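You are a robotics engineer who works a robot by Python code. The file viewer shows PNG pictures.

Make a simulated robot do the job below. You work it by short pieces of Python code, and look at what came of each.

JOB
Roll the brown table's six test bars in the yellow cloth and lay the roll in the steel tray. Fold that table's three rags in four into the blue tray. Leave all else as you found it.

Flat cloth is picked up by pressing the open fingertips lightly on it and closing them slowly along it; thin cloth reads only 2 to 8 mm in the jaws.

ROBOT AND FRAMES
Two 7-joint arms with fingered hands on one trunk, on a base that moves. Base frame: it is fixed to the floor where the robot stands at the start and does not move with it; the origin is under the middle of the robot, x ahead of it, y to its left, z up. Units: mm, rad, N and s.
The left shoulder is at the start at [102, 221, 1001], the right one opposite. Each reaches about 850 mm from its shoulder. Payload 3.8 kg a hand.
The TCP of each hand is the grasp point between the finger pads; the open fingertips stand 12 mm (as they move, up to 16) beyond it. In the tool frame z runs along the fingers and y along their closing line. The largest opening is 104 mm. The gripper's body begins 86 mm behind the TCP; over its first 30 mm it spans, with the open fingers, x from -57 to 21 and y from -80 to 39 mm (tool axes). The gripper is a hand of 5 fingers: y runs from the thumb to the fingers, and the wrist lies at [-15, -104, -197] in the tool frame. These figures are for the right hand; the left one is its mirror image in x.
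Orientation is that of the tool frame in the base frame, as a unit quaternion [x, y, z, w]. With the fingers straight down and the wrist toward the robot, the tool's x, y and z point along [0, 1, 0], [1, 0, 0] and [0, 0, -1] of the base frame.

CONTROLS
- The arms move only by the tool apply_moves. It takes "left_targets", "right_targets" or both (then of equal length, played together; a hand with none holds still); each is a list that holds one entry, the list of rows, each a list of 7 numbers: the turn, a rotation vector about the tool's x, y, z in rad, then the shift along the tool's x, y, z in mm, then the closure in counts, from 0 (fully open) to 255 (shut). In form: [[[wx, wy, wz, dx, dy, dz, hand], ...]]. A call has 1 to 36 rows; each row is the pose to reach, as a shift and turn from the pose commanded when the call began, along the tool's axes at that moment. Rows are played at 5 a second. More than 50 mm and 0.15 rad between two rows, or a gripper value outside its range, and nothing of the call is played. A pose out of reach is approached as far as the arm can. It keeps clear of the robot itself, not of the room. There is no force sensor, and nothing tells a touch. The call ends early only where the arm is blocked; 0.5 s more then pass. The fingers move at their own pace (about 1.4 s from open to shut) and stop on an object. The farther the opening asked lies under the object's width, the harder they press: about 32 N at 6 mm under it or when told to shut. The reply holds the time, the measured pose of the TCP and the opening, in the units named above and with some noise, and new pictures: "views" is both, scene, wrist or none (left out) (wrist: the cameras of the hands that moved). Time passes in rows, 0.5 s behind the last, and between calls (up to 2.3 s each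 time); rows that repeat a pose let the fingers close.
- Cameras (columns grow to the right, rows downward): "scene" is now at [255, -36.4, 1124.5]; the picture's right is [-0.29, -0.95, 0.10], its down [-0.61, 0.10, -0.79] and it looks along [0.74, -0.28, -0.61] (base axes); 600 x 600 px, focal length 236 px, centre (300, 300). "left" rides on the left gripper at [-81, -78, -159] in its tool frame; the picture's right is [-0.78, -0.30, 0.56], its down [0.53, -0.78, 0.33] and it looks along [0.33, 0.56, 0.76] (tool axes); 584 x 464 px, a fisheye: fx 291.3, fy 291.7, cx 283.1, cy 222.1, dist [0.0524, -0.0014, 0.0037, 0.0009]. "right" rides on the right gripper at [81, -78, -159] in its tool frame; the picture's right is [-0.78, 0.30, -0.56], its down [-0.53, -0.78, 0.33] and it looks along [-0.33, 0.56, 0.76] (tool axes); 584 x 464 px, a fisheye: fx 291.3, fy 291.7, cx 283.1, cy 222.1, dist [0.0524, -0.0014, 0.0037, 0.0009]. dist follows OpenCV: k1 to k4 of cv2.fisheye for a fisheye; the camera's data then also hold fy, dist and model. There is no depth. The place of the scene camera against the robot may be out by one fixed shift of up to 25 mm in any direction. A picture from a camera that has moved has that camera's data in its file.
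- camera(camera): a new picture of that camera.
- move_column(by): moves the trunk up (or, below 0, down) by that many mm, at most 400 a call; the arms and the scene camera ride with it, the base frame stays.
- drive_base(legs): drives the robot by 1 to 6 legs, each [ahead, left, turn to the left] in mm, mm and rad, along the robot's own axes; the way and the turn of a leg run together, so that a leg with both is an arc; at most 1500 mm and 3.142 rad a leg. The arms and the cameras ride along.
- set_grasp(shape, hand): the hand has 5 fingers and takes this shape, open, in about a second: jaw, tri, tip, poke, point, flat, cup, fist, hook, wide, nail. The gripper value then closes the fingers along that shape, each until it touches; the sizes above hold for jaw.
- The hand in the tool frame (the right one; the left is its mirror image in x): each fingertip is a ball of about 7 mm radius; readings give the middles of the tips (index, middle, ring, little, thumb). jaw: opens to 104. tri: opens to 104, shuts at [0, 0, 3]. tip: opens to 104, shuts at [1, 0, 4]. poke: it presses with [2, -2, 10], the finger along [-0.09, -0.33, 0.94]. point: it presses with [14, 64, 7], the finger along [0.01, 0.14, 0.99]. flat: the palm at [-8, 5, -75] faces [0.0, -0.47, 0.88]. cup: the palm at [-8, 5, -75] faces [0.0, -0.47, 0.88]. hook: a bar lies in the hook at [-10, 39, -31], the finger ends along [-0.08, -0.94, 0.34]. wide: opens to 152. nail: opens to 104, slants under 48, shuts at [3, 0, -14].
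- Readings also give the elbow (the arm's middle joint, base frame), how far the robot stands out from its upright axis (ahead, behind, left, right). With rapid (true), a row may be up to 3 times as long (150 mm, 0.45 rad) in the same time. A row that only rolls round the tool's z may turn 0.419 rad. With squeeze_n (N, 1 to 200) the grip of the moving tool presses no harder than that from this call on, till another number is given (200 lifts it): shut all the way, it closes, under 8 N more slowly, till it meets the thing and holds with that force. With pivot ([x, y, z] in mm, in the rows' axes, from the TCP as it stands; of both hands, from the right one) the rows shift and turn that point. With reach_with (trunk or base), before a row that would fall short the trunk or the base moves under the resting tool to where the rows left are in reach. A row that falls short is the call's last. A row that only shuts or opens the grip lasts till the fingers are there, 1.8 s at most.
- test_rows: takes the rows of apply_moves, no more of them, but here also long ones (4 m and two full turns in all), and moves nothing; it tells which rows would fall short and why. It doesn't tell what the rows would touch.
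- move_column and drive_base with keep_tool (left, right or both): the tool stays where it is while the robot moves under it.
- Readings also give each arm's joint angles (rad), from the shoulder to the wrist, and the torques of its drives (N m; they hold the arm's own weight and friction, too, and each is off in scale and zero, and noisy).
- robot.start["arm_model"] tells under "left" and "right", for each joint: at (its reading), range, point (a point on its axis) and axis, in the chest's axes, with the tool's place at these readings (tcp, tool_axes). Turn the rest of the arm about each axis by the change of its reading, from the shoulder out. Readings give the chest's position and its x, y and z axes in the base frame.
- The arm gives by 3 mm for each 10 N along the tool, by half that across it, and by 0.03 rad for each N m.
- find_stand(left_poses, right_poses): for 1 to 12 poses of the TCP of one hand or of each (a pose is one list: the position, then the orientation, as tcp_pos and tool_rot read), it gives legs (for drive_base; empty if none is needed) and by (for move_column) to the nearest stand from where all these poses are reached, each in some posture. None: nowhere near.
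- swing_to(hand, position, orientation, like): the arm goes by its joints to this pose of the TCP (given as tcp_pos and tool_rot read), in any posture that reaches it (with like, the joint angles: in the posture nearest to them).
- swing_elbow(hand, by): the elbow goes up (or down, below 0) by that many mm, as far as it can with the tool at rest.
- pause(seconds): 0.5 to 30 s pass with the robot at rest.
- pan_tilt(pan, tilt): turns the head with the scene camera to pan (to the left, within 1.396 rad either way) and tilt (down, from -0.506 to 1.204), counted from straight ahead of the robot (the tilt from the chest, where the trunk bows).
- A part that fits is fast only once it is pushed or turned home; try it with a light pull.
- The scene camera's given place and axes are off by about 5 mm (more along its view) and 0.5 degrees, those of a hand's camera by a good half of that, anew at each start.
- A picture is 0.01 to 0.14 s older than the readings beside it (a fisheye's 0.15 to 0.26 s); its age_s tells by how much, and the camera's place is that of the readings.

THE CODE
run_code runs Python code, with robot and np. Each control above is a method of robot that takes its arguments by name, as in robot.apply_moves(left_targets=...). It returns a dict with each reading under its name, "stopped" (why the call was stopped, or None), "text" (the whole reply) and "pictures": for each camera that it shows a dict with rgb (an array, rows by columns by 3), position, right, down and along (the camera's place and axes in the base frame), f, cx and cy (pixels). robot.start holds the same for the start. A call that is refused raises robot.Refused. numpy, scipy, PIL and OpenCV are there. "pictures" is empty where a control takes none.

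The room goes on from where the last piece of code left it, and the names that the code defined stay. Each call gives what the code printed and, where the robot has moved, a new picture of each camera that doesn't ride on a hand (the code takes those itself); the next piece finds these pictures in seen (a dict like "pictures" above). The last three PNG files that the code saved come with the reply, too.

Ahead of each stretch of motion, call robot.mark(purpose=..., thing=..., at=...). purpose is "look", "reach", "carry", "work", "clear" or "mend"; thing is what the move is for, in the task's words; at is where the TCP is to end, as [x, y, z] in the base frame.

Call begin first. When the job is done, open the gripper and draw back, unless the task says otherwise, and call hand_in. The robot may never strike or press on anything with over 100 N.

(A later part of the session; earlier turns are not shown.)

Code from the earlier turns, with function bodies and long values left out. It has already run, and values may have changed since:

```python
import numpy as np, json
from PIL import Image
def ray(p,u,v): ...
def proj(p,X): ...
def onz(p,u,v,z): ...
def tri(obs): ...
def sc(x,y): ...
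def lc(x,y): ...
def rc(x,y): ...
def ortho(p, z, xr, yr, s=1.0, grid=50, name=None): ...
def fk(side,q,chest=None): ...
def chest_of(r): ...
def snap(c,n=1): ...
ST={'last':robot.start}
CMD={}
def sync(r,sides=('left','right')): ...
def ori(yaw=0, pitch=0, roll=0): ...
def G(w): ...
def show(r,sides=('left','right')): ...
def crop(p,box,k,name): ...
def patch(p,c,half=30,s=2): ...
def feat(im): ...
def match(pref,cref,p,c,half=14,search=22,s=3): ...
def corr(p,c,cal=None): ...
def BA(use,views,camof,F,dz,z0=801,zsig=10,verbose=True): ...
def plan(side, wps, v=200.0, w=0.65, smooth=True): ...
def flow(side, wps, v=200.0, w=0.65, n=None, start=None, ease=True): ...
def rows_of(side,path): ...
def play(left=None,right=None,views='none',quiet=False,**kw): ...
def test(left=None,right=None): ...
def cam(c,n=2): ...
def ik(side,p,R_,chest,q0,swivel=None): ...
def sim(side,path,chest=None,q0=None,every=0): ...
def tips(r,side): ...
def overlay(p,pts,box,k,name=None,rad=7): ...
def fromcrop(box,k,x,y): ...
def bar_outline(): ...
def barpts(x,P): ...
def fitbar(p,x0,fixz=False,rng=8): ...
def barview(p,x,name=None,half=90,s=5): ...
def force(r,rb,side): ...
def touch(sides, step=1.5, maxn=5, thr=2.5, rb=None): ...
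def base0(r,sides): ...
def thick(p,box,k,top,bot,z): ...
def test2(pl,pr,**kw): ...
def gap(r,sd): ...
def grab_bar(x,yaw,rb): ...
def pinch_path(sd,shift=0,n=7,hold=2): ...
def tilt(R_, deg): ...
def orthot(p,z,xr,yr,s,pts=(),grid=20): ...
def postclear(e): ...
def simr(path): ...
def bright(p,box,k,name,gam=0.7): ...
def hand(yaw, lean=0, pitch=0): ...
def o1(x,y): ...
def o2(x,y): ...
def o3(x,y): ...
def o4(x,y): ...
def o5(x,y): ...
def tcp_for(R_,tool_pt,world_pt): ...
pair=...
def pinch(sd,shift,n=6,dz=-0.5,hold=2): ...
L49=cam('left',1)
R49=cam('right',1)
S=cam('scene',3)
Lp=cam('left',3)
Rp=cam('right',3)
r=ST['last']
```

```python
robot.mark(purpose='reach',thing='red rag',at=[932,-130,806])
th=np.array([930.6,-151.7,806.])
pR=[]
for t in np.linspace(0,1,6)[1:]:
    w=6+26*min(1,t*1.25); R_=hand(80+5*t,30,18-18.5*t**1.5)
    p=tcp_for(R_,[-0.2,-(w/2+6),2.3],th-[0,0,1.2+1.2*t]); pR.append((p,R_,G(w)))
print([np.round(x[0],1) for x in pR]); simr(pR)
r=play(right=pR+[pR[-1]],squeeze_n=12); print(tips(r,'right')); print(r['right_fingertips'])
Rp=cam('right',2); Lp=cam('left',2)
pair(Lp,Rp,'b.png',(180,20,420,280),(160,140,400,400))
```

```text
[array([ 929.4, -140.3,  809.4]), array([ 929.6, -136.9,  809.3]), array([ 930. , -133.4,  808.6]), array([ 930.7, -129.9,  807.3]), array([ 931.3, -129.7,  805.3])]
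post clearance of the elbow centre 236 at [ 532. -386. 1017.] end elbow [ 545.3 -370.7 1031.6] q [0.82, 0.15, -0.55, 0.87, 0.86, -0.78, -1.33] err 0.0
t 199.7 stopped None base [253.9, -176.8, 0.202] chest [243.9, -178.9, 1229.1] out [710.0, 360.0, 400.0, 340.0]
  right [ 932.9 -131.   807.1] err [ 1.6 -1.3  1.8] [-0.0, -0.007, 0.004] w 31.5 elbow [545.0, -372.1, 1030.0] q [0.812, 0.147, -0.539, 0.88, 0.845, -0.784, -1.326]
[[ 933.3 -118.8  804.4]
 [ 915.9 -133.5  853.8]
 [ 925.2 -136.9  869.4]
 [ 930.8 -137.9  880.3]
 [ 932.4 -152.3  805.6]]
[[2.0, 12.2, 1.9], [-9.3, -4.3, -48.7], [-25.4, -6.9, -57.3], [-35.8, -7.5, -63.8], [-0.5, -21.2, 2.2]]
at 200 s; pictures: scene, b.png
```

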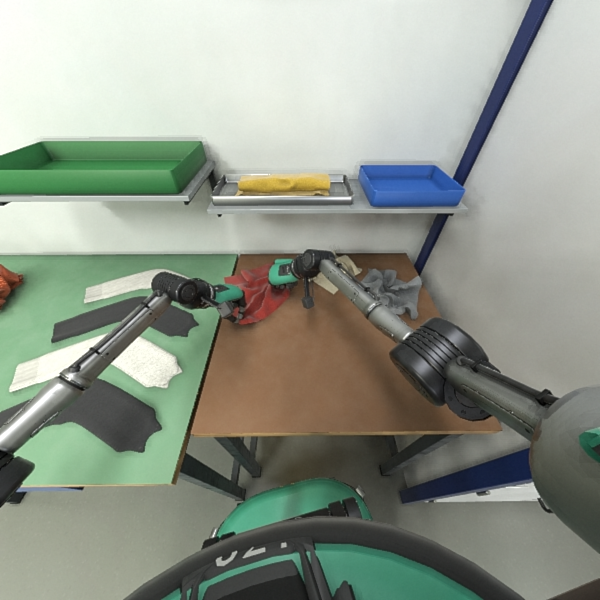

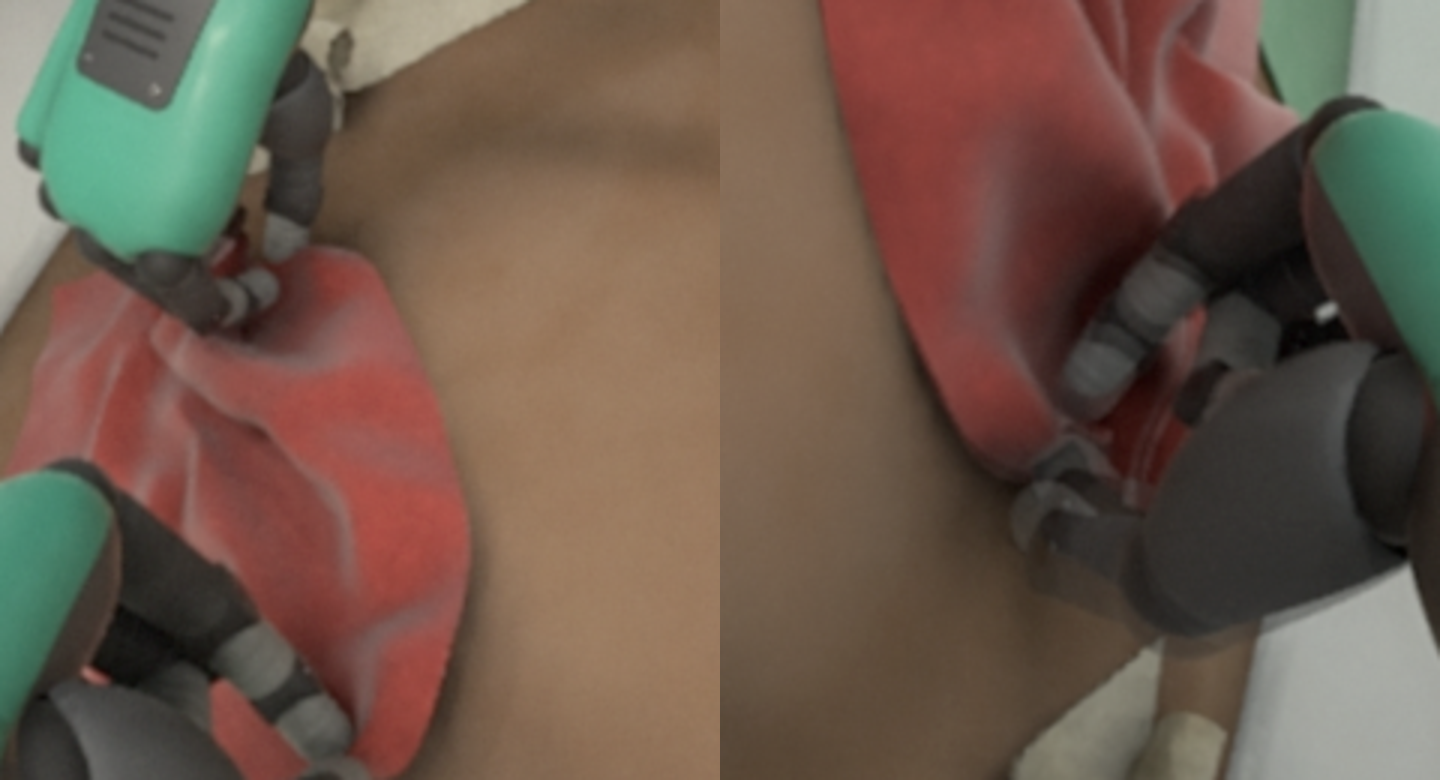

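```python
Rp=cam('right',3); Lp=cam('left',3)
r=robot.camera(camera='scene'); print(r.get('right_fingertips'), r.get('right_tcp_pos'))
crop(Rp,(200,200,360,360),6,'a.png'); crop(Lp,(200,60,360,180),6,'b.png')
if 'right_fingertips' in r: print(tips(r,'right'))
print(r['text'][:600])
```

```text
None None
taken
at 200 s; pictures: a.png, b.png
```

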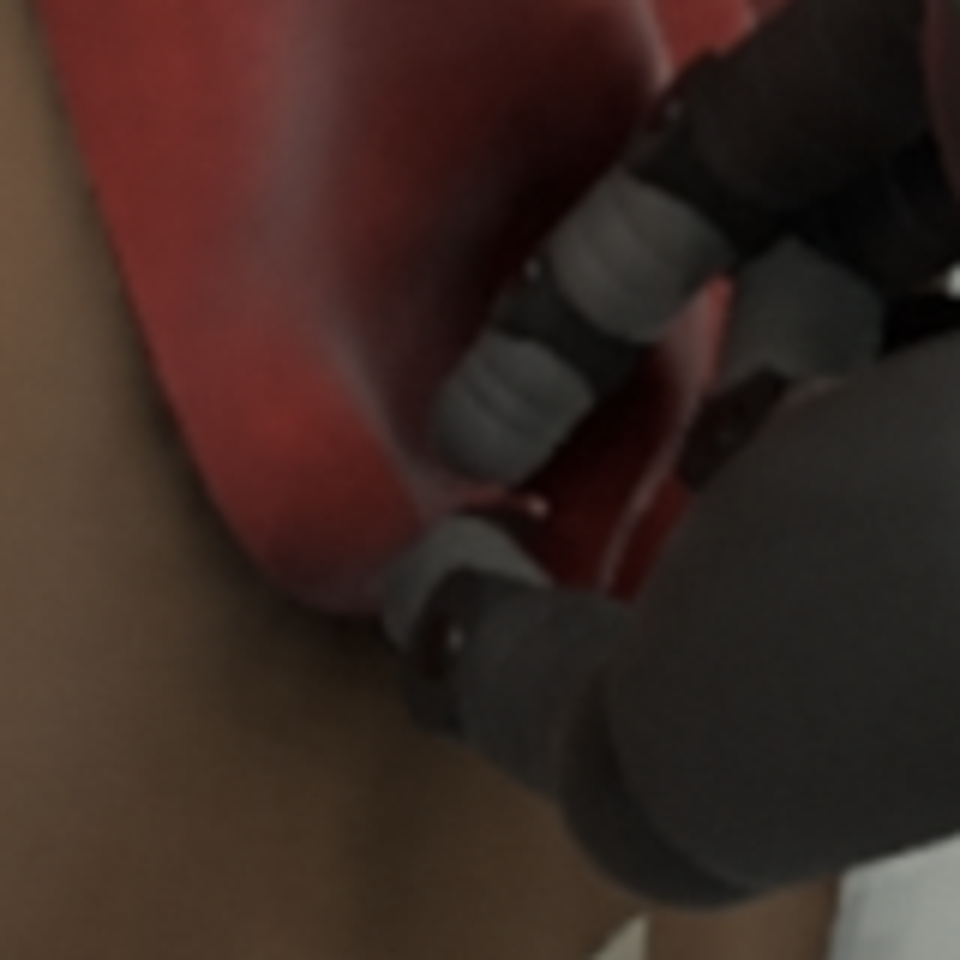

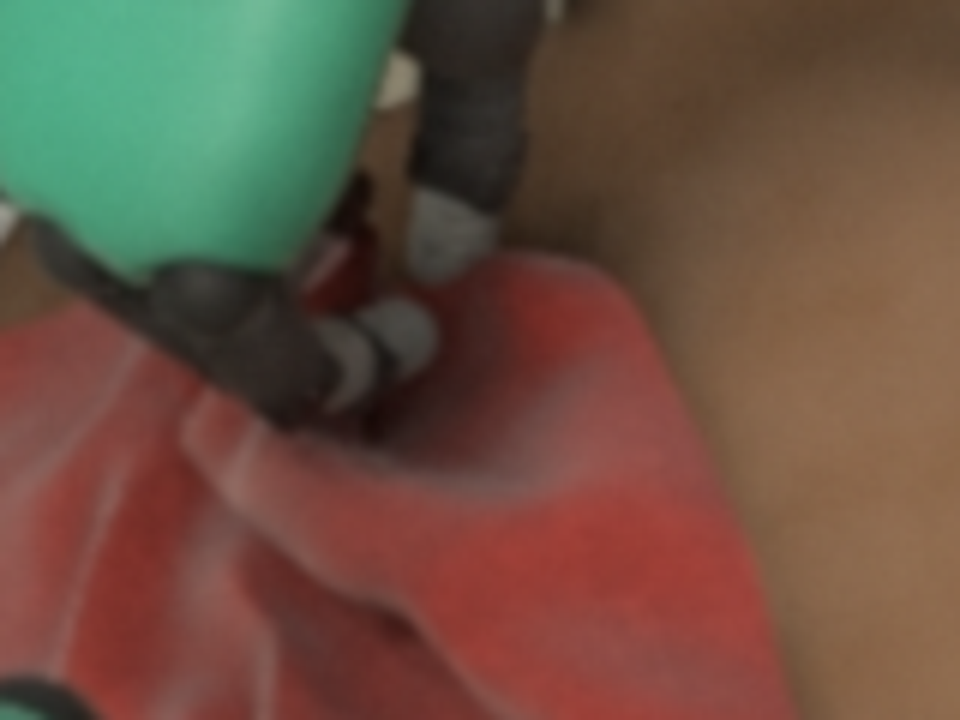

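```python
t=robot.test_rows(right_targets=[[[0,0,0,0,0,0,G(32)]]]); print(t['text']); print(t.keys())
```

```text
every row is in reach
right fingertips at the last pose, as now bent (base frame): [[932.0, -125.0, 803.0], [911.0, -132.0, 856.0], [922.0, -136.0, 871.0], [929.0, -138.0, 882.0], [932.0, -145.0, 804.0]]
dict_keys(['stopped', 'text', 'every row is in reach', 'right fingertips at the last pose, as now bent (base frame)', 'pictures'])
at 200 s; pictures: scene
```

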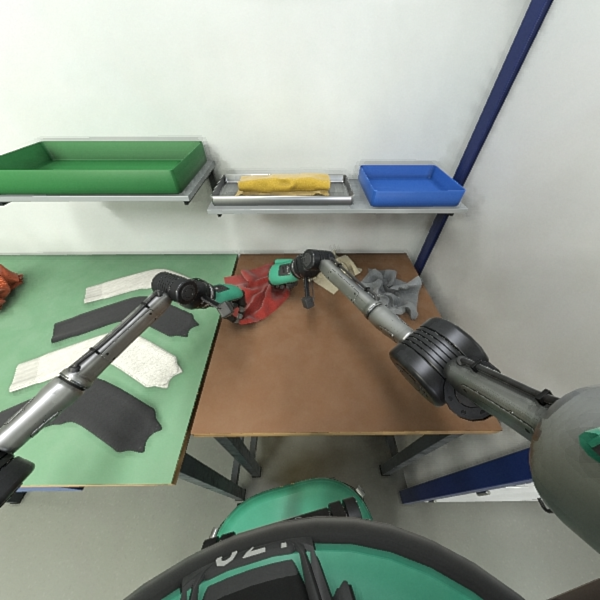

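```python
robot.mark(purpose='reach',thing='red rag',at=[931,-133,806])
p,R_,g=CMD['right']
r=play(right=plan('right',[dict(p=p+[0,-3,0.5],g=G(0.5),n=4,hold=2)]),squeeze_n=12); print(r['right_fingertips'])
robot.mark(purpose='carry',thing='red rag',at=[900,-150,835])
r=play(right=flow('right',[dict(p=[925,-135,820]),dict(p=[895,-155,835],R=hand(80,22,0))],v=80)); print(r['right_fingertips'])
Rp=cam('right',2); Lp=cam('left',2)
pair(Lp,Rp,'b.png',(180,20,420,280),(160,140,400,400))
```

```text
t 202.8 stopped None base [253.9, -176.7, 0.202] chest [243.8, -178.5, 1229.1] out [700.0, 360.0, 400.0, 340.0]
  right [ 932.2 -132.6  807.4] err [0.9 0.1 1.6] [-0.005, -0.005, 0.003] w 12.0 elbow [544.0, -374.1, 1029.0] q [0.808, 0.154, -0.536, 0.888, 0.853, -0.787, -1.332]
[[1.2, 10.4, 1.9], [-8.7, -1.9, -58.0], [-25.0, -6.3, -64.3], [-36.5, -6.0, -70.1], [0.8, -5.8, 1.0]]
t 204.1 stopped None base [253.9, -176.8, 0.202] chest [244.2, -178.8, 1229.1] out [670.0, 360.0, 400.0, 360.0]
  right [ 895.6 -156.2  834.7] err [ 0.6 -1.2 -0.3] [0.002, -0.006, 0.001] w 11.0 elbow [529.2, -407.9, 1015.1] q [0.716, 0.255, -0.508, 1.18, 0.794, -0.997, -1.054]
[[1.2, 10.4, 1.9], [-8.4, -1.3, -57.6], [-24.7, -3.9, -65.0], [-36.4, -4.9, -69.5], [0.3, -6.4, 1.4]]
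at 205 s; pictures: scene, b.png
```

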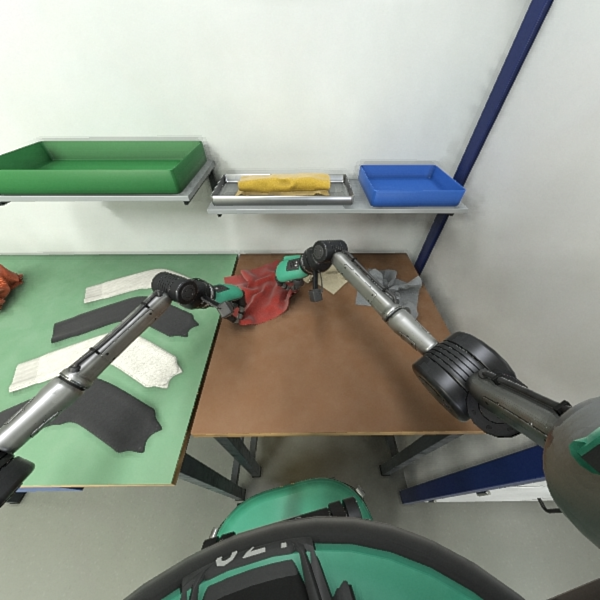

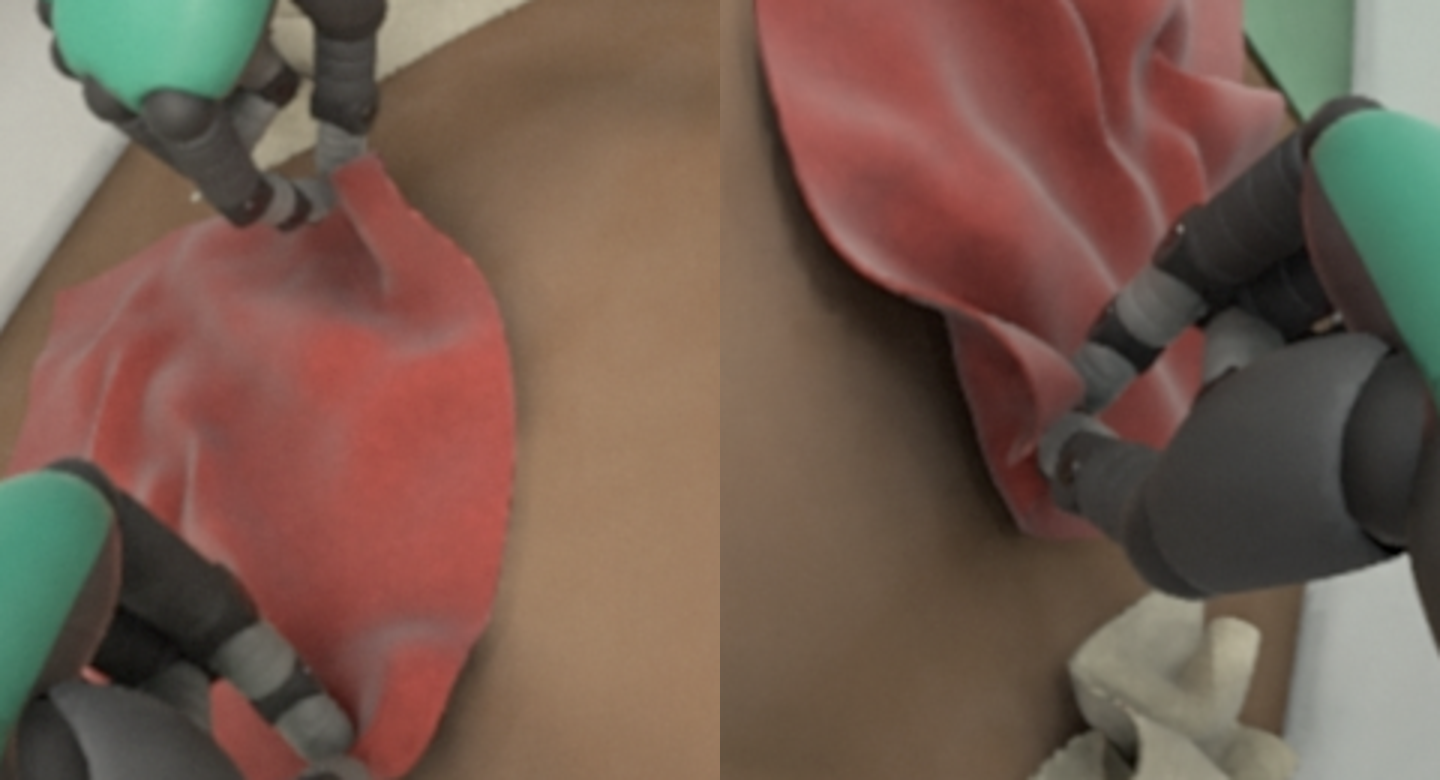

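```python
for s in('left','right'): print(s,[ (np.round(j['range'],2).tolist()) for j in robot.start['arm_model'][s]['joints']] if 'joints' in robot.start['arm_model'][s] else robot.start['arm_model'][s].keys())
for xh,tl in((720,30),(760,30),(760,15),(800,30),(760,45)):
    pL=flow('left',[dict(p=[760,-25,880]),dict(p=[xh,-40,1075],R=tilt(hand(-35,0),tl))],n=18)
    pR=flow('right',[dict(p=[810,-225,885],R=hand(55,10,0)),dict(p=[xh,-255,1075],R=tilt(hand(35,0),tl))],n=18)
    print(xh,tl,len(pL),len(pR)); sim('left',pL); simr(pR); test2(pL,pR)
```

```text
left dict_keys(['at', 'range', 'point', 'axis', 'slides', 'tcp', 'tool_axes'])
right dict_keys(['at', 'range', 'point', 'axis', 'slides', 'tcp', 'tool_axes'])
720 30 18 18
left end elbow [ 360.3  247.1 1050.9] wrist [ 554.7   32.2 1207.3] q [0.7, 0.7, -0.67, 2.27, 0.59, -1.12, 0.18] worst 0.0 min-y elbow [ 398.9  186.2 1024.6]
post clearance of the elbow centre 97 at [ 429.4 -524.7  988.2] end elbow [ 429.4 -524.7  988.2] q [0.25, 0.58, -0.19, 2.51, 0.34, -1.4, 0.13] err 12.8
18 right hand would fall short: row 18 (row 18: joint 4 at its end (1 is at the shoulder); short by 23.0 mm and 0.052 rad; the last pose is in reach with the trunk moved by 50.0 mm; with reach_with the robot looks for a place from which the rows are in reach)
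760 30 18 18
left end elbow [ 384.   232.5 1052.7] wrist [ 594.7   32.2 1207.3] q [0.77, 0.62, -0.69, 2.12, 0.61, -1.09, 0.11] worst 0.2 min-y elbow [ 398.1  186.8 1024.3]
post clearance of the elbow centre 123 at [ 417.6 -499.7  971. ] end elbow [ 431.4 -489.6  972. ] q [0.27, 0.44, -0.14, 2.42, 0.32, -1.39, -0.02] err 0.0
18 every row is in reach
760 15 18 18
left end elbow [ 422.4  216.9 1074.4] wrist [ 634.6   32.2 1245.6] q [0.93, 0.53, -0.7, 1.96, 0.83, -1.33, 0.1] worst 0.0 min-y elbow [ 398.1  186.8 1024.3]
post clearance of the elbow centre 132 at [ 448.1 -489.7  979.6] end elbow [ 482.9 -476.9  994.6] q [0.48, 0.43, -0.15, 2.28, 0.51, -1.67, 0.05] err 0.0
18 every row is in reach
800 30 18 18
left end elbow [ 407.   217.4 1058. ] wrist [ 634.7   32.2 1207.3] q [0.85, 0.54, -0.72, 1.96, 0.63, -1.04, 0.05] worst 0.0 min-y elbow [ 397.7  187.1 1024.2]
post clearance of the elbow centre 131 at [ 437.2 -491.   975.1] end elbow [ 453.9 -480.7  979. ] q [0.36, 0.43, -0.15, 2.28, 0.35, -1.34, -0.06] err 0.0
18 every row is in reach
760 45 18 18
left end elbow [ 343.4  236.8 1029.8] wrist [ 566.1   32.2 1160. ] q [0.59, 0.67, -0.68, 2.2, 0.31, -0.81, 0.15] worst 0.0 min-y elbow [ 397.4  187.8 1024.5]
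post clearance of the elbow centre 122 at [ 401.7 -504.6  968. ] end elbow [ 367.1 -490.5  954.7] q [0.03, 0.4, -0.13, 2.49, 0.1, -1.03, -0.1] err 0.0
18 every row is in reach
at 209 s; pictures: scene
```

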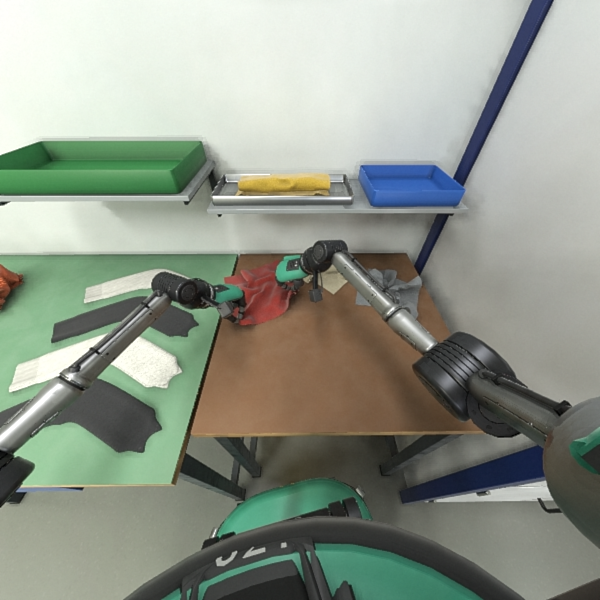

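```python
robot.mark(purpose='carry',thing='red rag',at=[760,-255,1075])
pL=flow('left',[dict(p=[765,-25,880]),dict(p=[760,-40,1075],R=tilt(hand(-35,0),20))],n=14)
pR=flow('right',[dict(p=[810,-225,885],R=hand(55,10,0)),dict(p=[760,-255,1075],R=tilt(hand(35,0),20))],n=14)
print(len(pL),len(pR),[round(np.linalg.norm(a[0]-b[0])) for a,b in zip(pL,pR)]); simr(pR)
r=play(pL,pR); print(r['left_fingertips'][0],r['left_fingertips'][4],r['right_fingertips'][0],r['right_fingertips'][4])
S=cam('scene',2); Rp=cam('right',1); Lp=cam('left',1)
crop(S,(150,150,450,450),4,'a.png')
Image.fromarray(np.hstack([Lp['rgb'],Rp['rgb']])).resize((584*3,464*3//2),Image.BICUBIC).save('b.png')
```

```text
14 14 [183, 187, 192, 196, 201, 204, 207, 209, 211, 213, 214, 214, 215, 215]
post clearance of the elbow centre 128 at [ 438.8 -494.2  977.1] end elbow [ 467.6 -483.   987.3] q [0.42, 0.44, -0.15, 2.34, 0.46, -1.58, 0.03] err 0.0
t 212.4 stopped None base [253.9, -176.7, 0.202] chest [244.3, -178.6, 1229.5] out [550.0, 360.0, 430.0, 410.0]
  left [ 760.7  -39.5 1074.8] err [ 0.7  0.5 -0.2] [-0.001, -0.003, 0.001] w 10.4 elbow [410.1, 221.9, 1066.0] q [0.874, 0.557, -0.686, 2.016, 0.766, -1.253, 0.091]
  right [ 760.3 -255.9 1074.7] err [ 0.3 -0.9 -0.3] [-0.004, -0.001, 0.004] w 7.0 elbow [465.0, -478.0, 984.0] q [0.405, 0.421, -0.134, 2.339, 0.442, -1.587, 0.01]
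[-0.9, 8.9, 2.6] [-0.7, -5.8, 1.0] [1.9, 9.4, 3.0] [0.2, -6.0, 2.7]
at 213 s; pictures: scene, a.png, b.png
```

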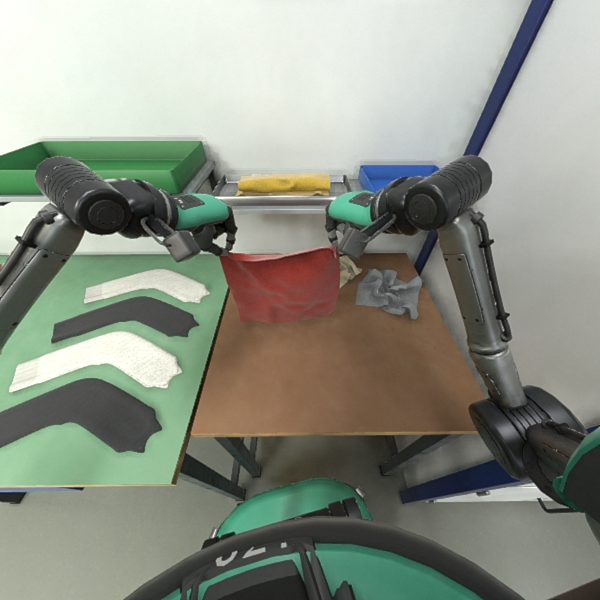

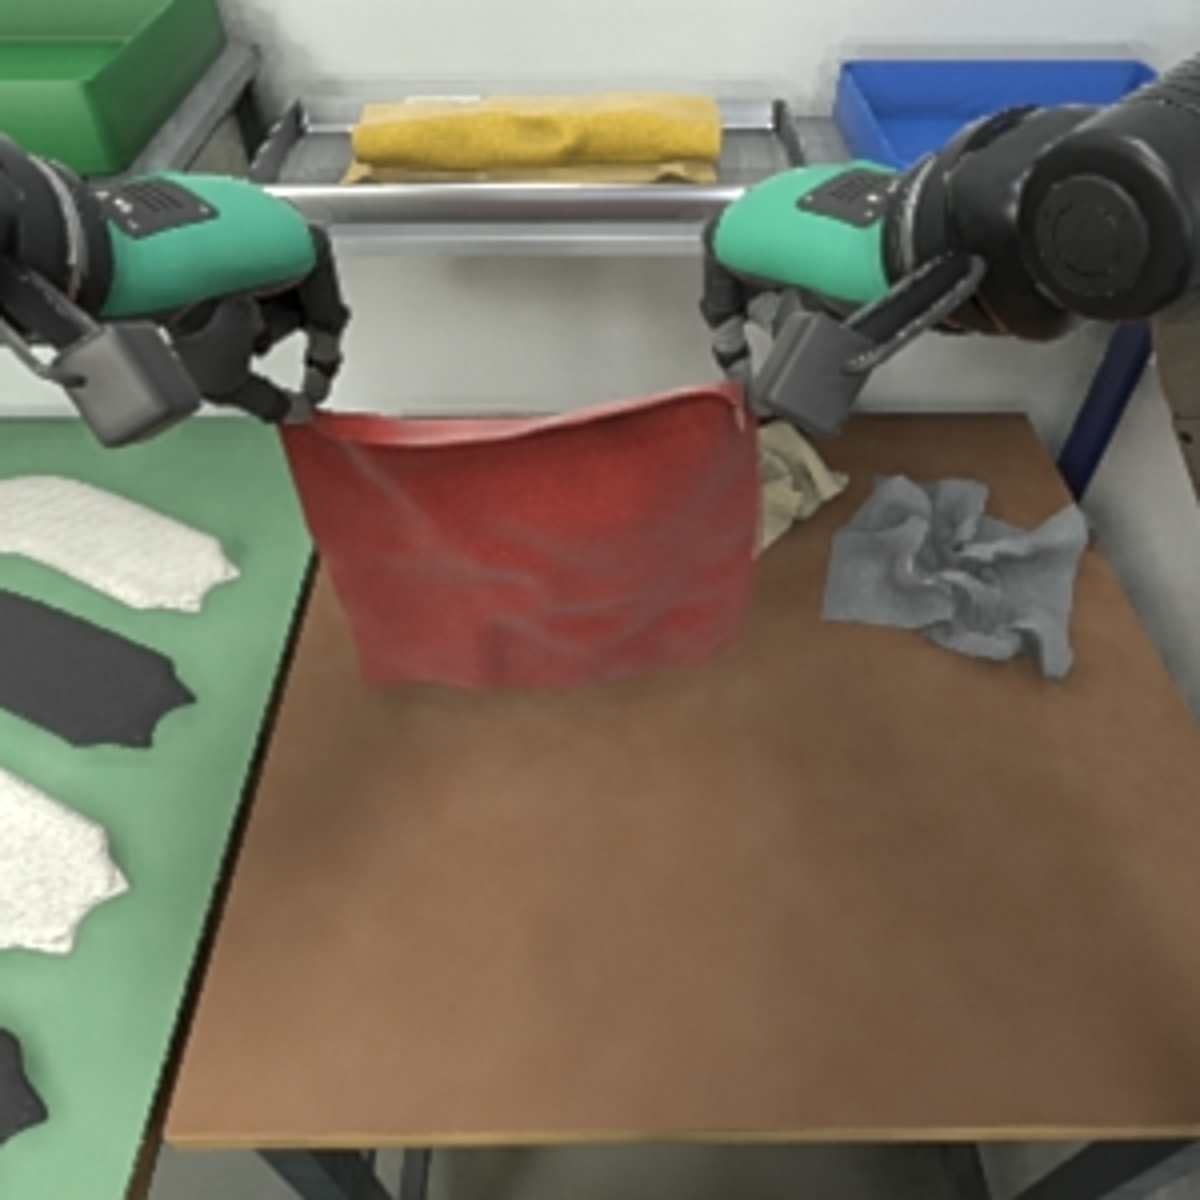

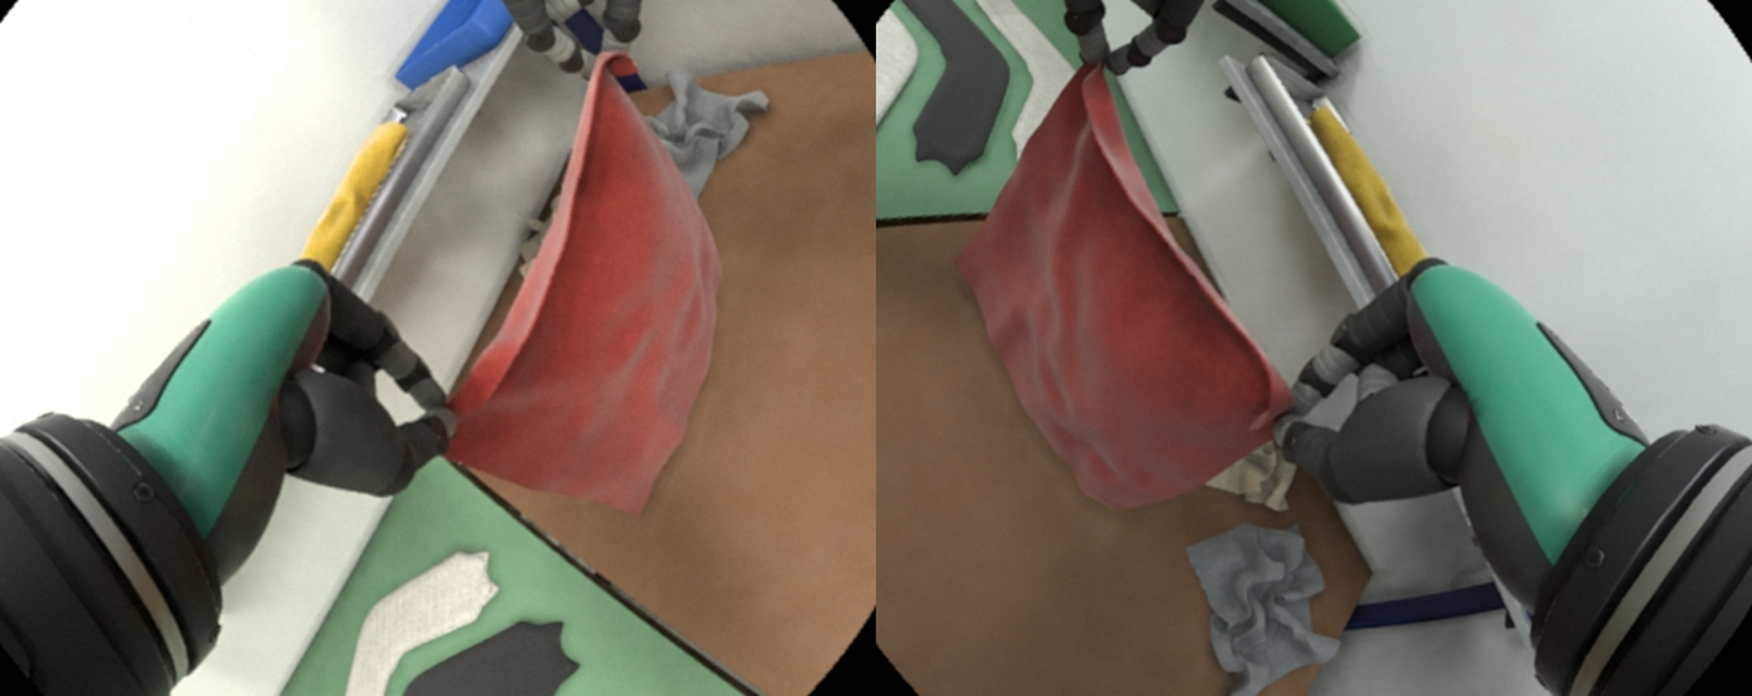

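```python
S=cam('scene',3); Rp=cam('right',3); Lp=cam('left',3)
crop(S,(200,230,360,340),8,'a.png')
pair(Lp,Rp,'b.png',(340,10,540,370),(30,20,230,380),3)
print(tri([(S,(241.3,321.3)),(Lp,(426.7,343.3)),(Rp,(54.7,175.3))]) if 0 else '')
```

```text
at 218 s; pictures: a.png, b.png
```

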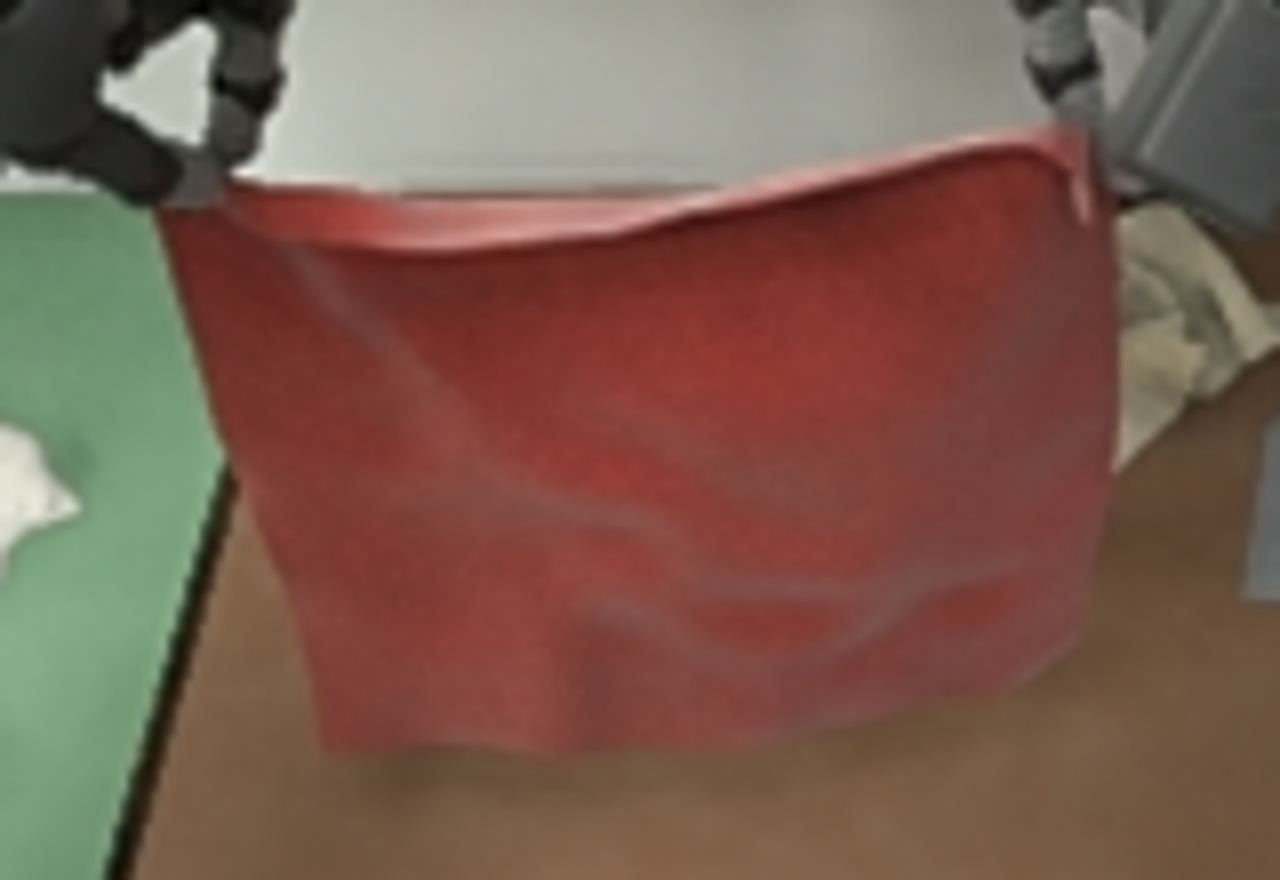

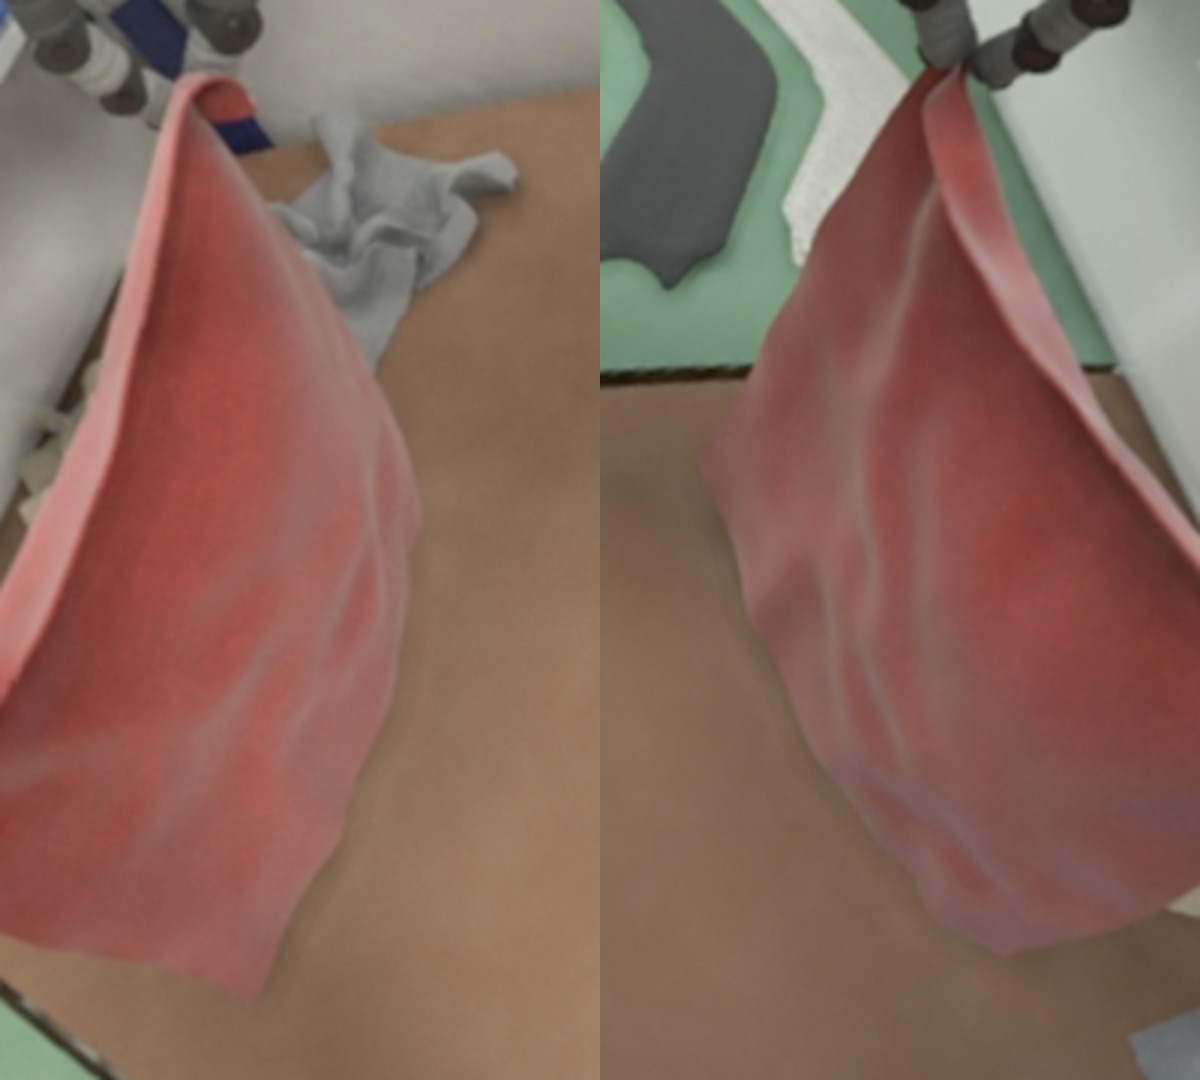

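```python
A=tri([(S,200+322/8,230+752/8),(Lp,340+255/3,10+1000/3),(Rp,30+(700-600)/3,20+468/3)]); print(A)
B=tri([(S,200+1082/8,230+640/8),(Lp,340+422/3,10+515/3),(Rp,30+(1010-600)/3,20+953/3)]); print(B)
print(np.linalg.norm(A[0]-B[0]))
print(tri([(S,200+160/8,230+210/8),(Rp,30+(925-600)/3,20+68/3)]))
print(tri([(S,200+1085/8,230+222/8),(Lp,340+255/3,10+115/3)]))
print(tri([(S,200+1060/8,230+128/8),(Lp,340+190/3,10+75/3)]))
```

```text
(array([764.5, -25.9, 833.9]), [2.1, 1.6, 1.8])
(array([ 815.1, -279.1,  811.5]), [15.2, 21.1, 6.0])
259.1512424162617
(array([ 755.4,  -30.1, 1059. ]), [0.8, 0.8])
(array([ 747.3, -251.2, 1059.1]), [1.6, 1.6])
(array([ 750.8, -243.2, 1082.6]), [1.9, 1.9])
at 218 s; pictures: none, as the robot has not moved
```

```python
print(tri([(S,200+1082/8,230+640/8),(Rp,30+(1010-600)/3,20+953/3)]))
print(tri([(S,200+1000/8,230+692/8),(Rp,30+(930-600)/3,20+910/3)]))
print(tri([(S,200+1000/8,230+692/8),(Lp,340+422/3,10+515/3)]))
print(tri([(S,200+560/8,230+757/8),(Rp,30+(748-600)/3,20+612/3)]))
bright(Rp,(90,250,270,370),6,'a.png') if 0 else None
def enh(p,box,k,name,lo=1,hi=99):
    a=np.array(Image.fromarray(p['rgb']).crop(box).resize(((box[2]-box[0])*k,(box[3]-box[1])*k),Image.BICUBIC)).astype(float)
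    l,h=np.percentile(a,[lo,hi]); Image.fromarray(np.clip((a-l)/(h-l)*255,0,255).astype(np.uint8)).save(name)
enh(Rp,(90,250,270,370),6,'a.png'); enh(S,(290,270,370,335),12,'b.png')
```

```text
(array([ 796.7, -278. ,  853.4]), [1.8, 1.8])
(array([ 768.8, -246.7,  861. ]), [2.6, 2.6])
(array([ 784.3, -251.1,  836.8]), [2.9, 2.9])
(array([ 755.1, -105.9,  847.4]), [1.9, 1.9])
at 218 s; pictures: a.png, b.png
```

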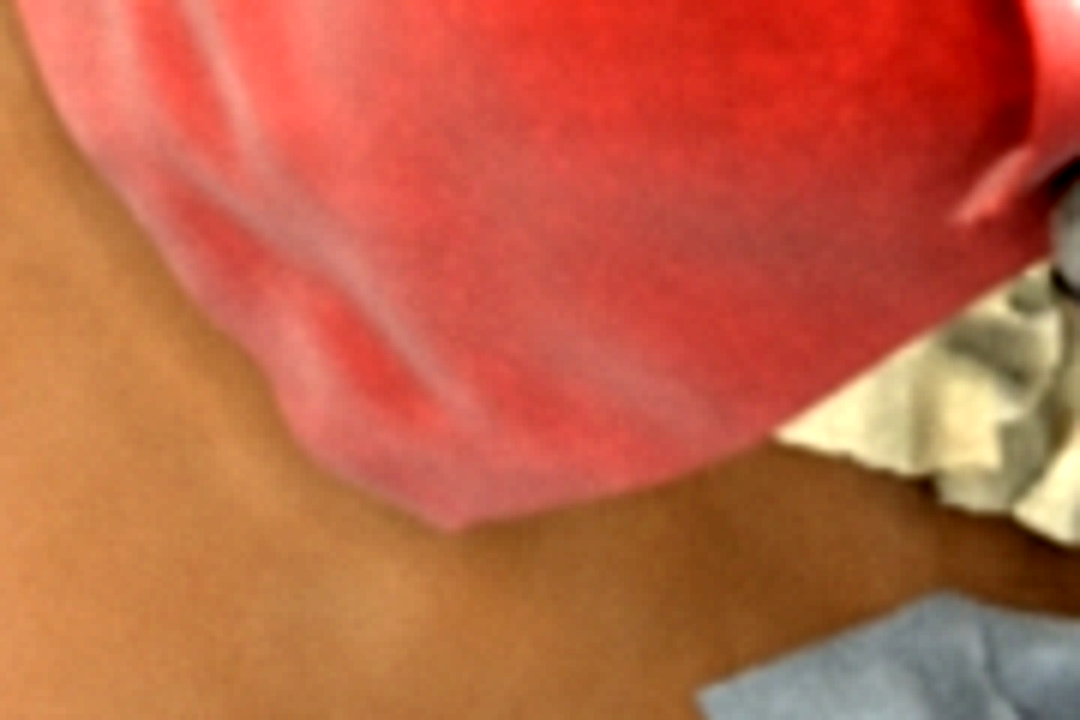

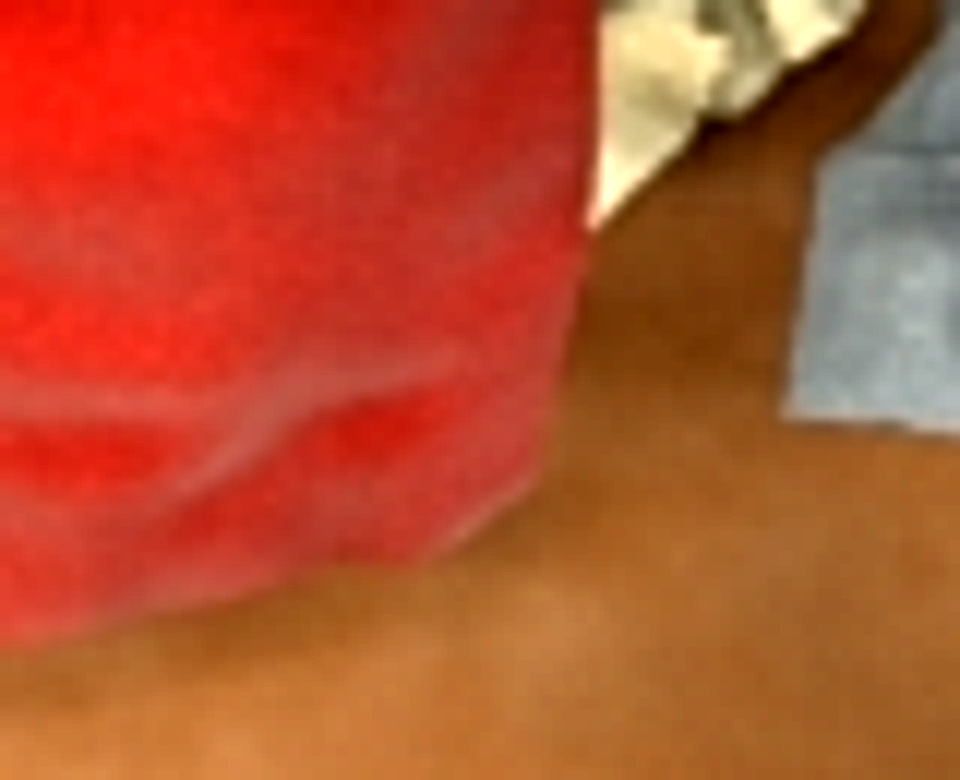

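```python
def laypath(sd,y,x0=712,x1=882,z0=1050,z1=912,n=None):
    s=1 if sd=='right' else -1
    return flow(sd,[dict(p=[x0,y,z0],R=tilt(hand(38*s,0),12),t=0.6),dict(p=[x0+55,y,z0-22],R=tilt(hand(38*s,0),14),t=0.5),dict(p=[x0+115,y,z0-70],R=tilt(hand(38*s,0),18),t=0.6),dict(p=[x1,y,z1],R=tilt(hand(38*s,0),22),t=0.7)],v=130,n=n)
pL=laypath('left',-14,n=14); pR=laypath('right',-236,n=14)
print(len(pL),len(pR)); sim('left',pL); simr(pR); test2(pL,pR)
for a in pR: print(np.round(a[0]),end=' ')
```

```text
14 14
left end elbow [ 430.2  169.8 1041.9] wrist [ 740.4   62.1 1067.5] q [0.84, 0.36, -0.79, 1.32, 0.83, -0.74, -0.38] worst 0.1 min-y elbow [ 430.2  169.8 1041.9]
post clearance of the elbow centre 146 at [ 459.  -475.8  980.3] end elbow [ 459.3 -456.1  974.2] q [0.39, 0.35, -0.26, 1.72, 0.39, -0.97, -0.23] err 0.0
14 every row is in reach
[ 734. -247. 1068.] [ 719. -240. 1061.] [ 713. -237. 1054.] [ 715. -236. 1046.] [ 734. -236. 1040.] [ 758. -236. 1032.] [ 778. -236. 1022.] [ 795. -236. 1009.] [ 812. -236.  994.] [ 828. -236.  979.] [ 843. -236.  963.] [ 857. -236.  947.] [ 870. -236.  930.] [ 882. -236.  912.]
at 221 s; pictures: scene
```

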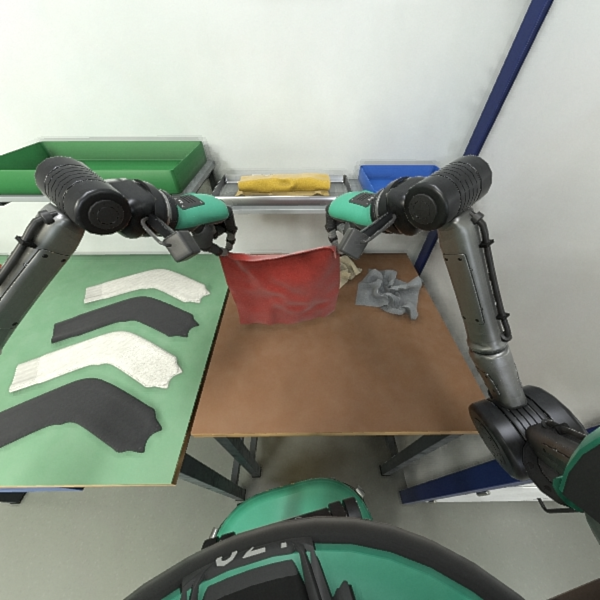

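```python
robot.mark(purpose='work',thing='red rag',at=[882,-236,912])
r=play(pL,pR)
S=cam('scene',2); Rp=cam('right',1); Lp=cam('left',1)
ortho(S,802,(620,960),(-330,80),3,20,'a.png')
Image.fromarray(np.hstack([Lp['rgb'],Rp['rgb']])).resize((584*3,464*3//2),Image.BICUBIC).save('b.png')
```

```text
t 225.1 stopped None base [253.9, -176.8, 0.202] chest [244.5, -178.5, 1228.9] out [680.0, 360.0, 380.0, 390.0]
  left [882.7 -13.7 911.4] err [ 0.7  0.3 -0.6] [0.001, -0.0, 0.0] w 10.4 elbow [431.0, 171.0, 1042.0] q [0.848, 0.363, -0.794, 1.319, 0.838, -0.744, -0.379]
  right [ 884.  -236.8  911.9] err [ 2.  -0.8 -0.1] [-0.001, -0.001, 0.001] w 4.4 elbow [462.0, -458.9, 974.9] q [0.4, 0.363, -0.265, 1.721, 0.394, -0.963, -0.216]
at 226 s; pictures: scene, a.png, b.png
```

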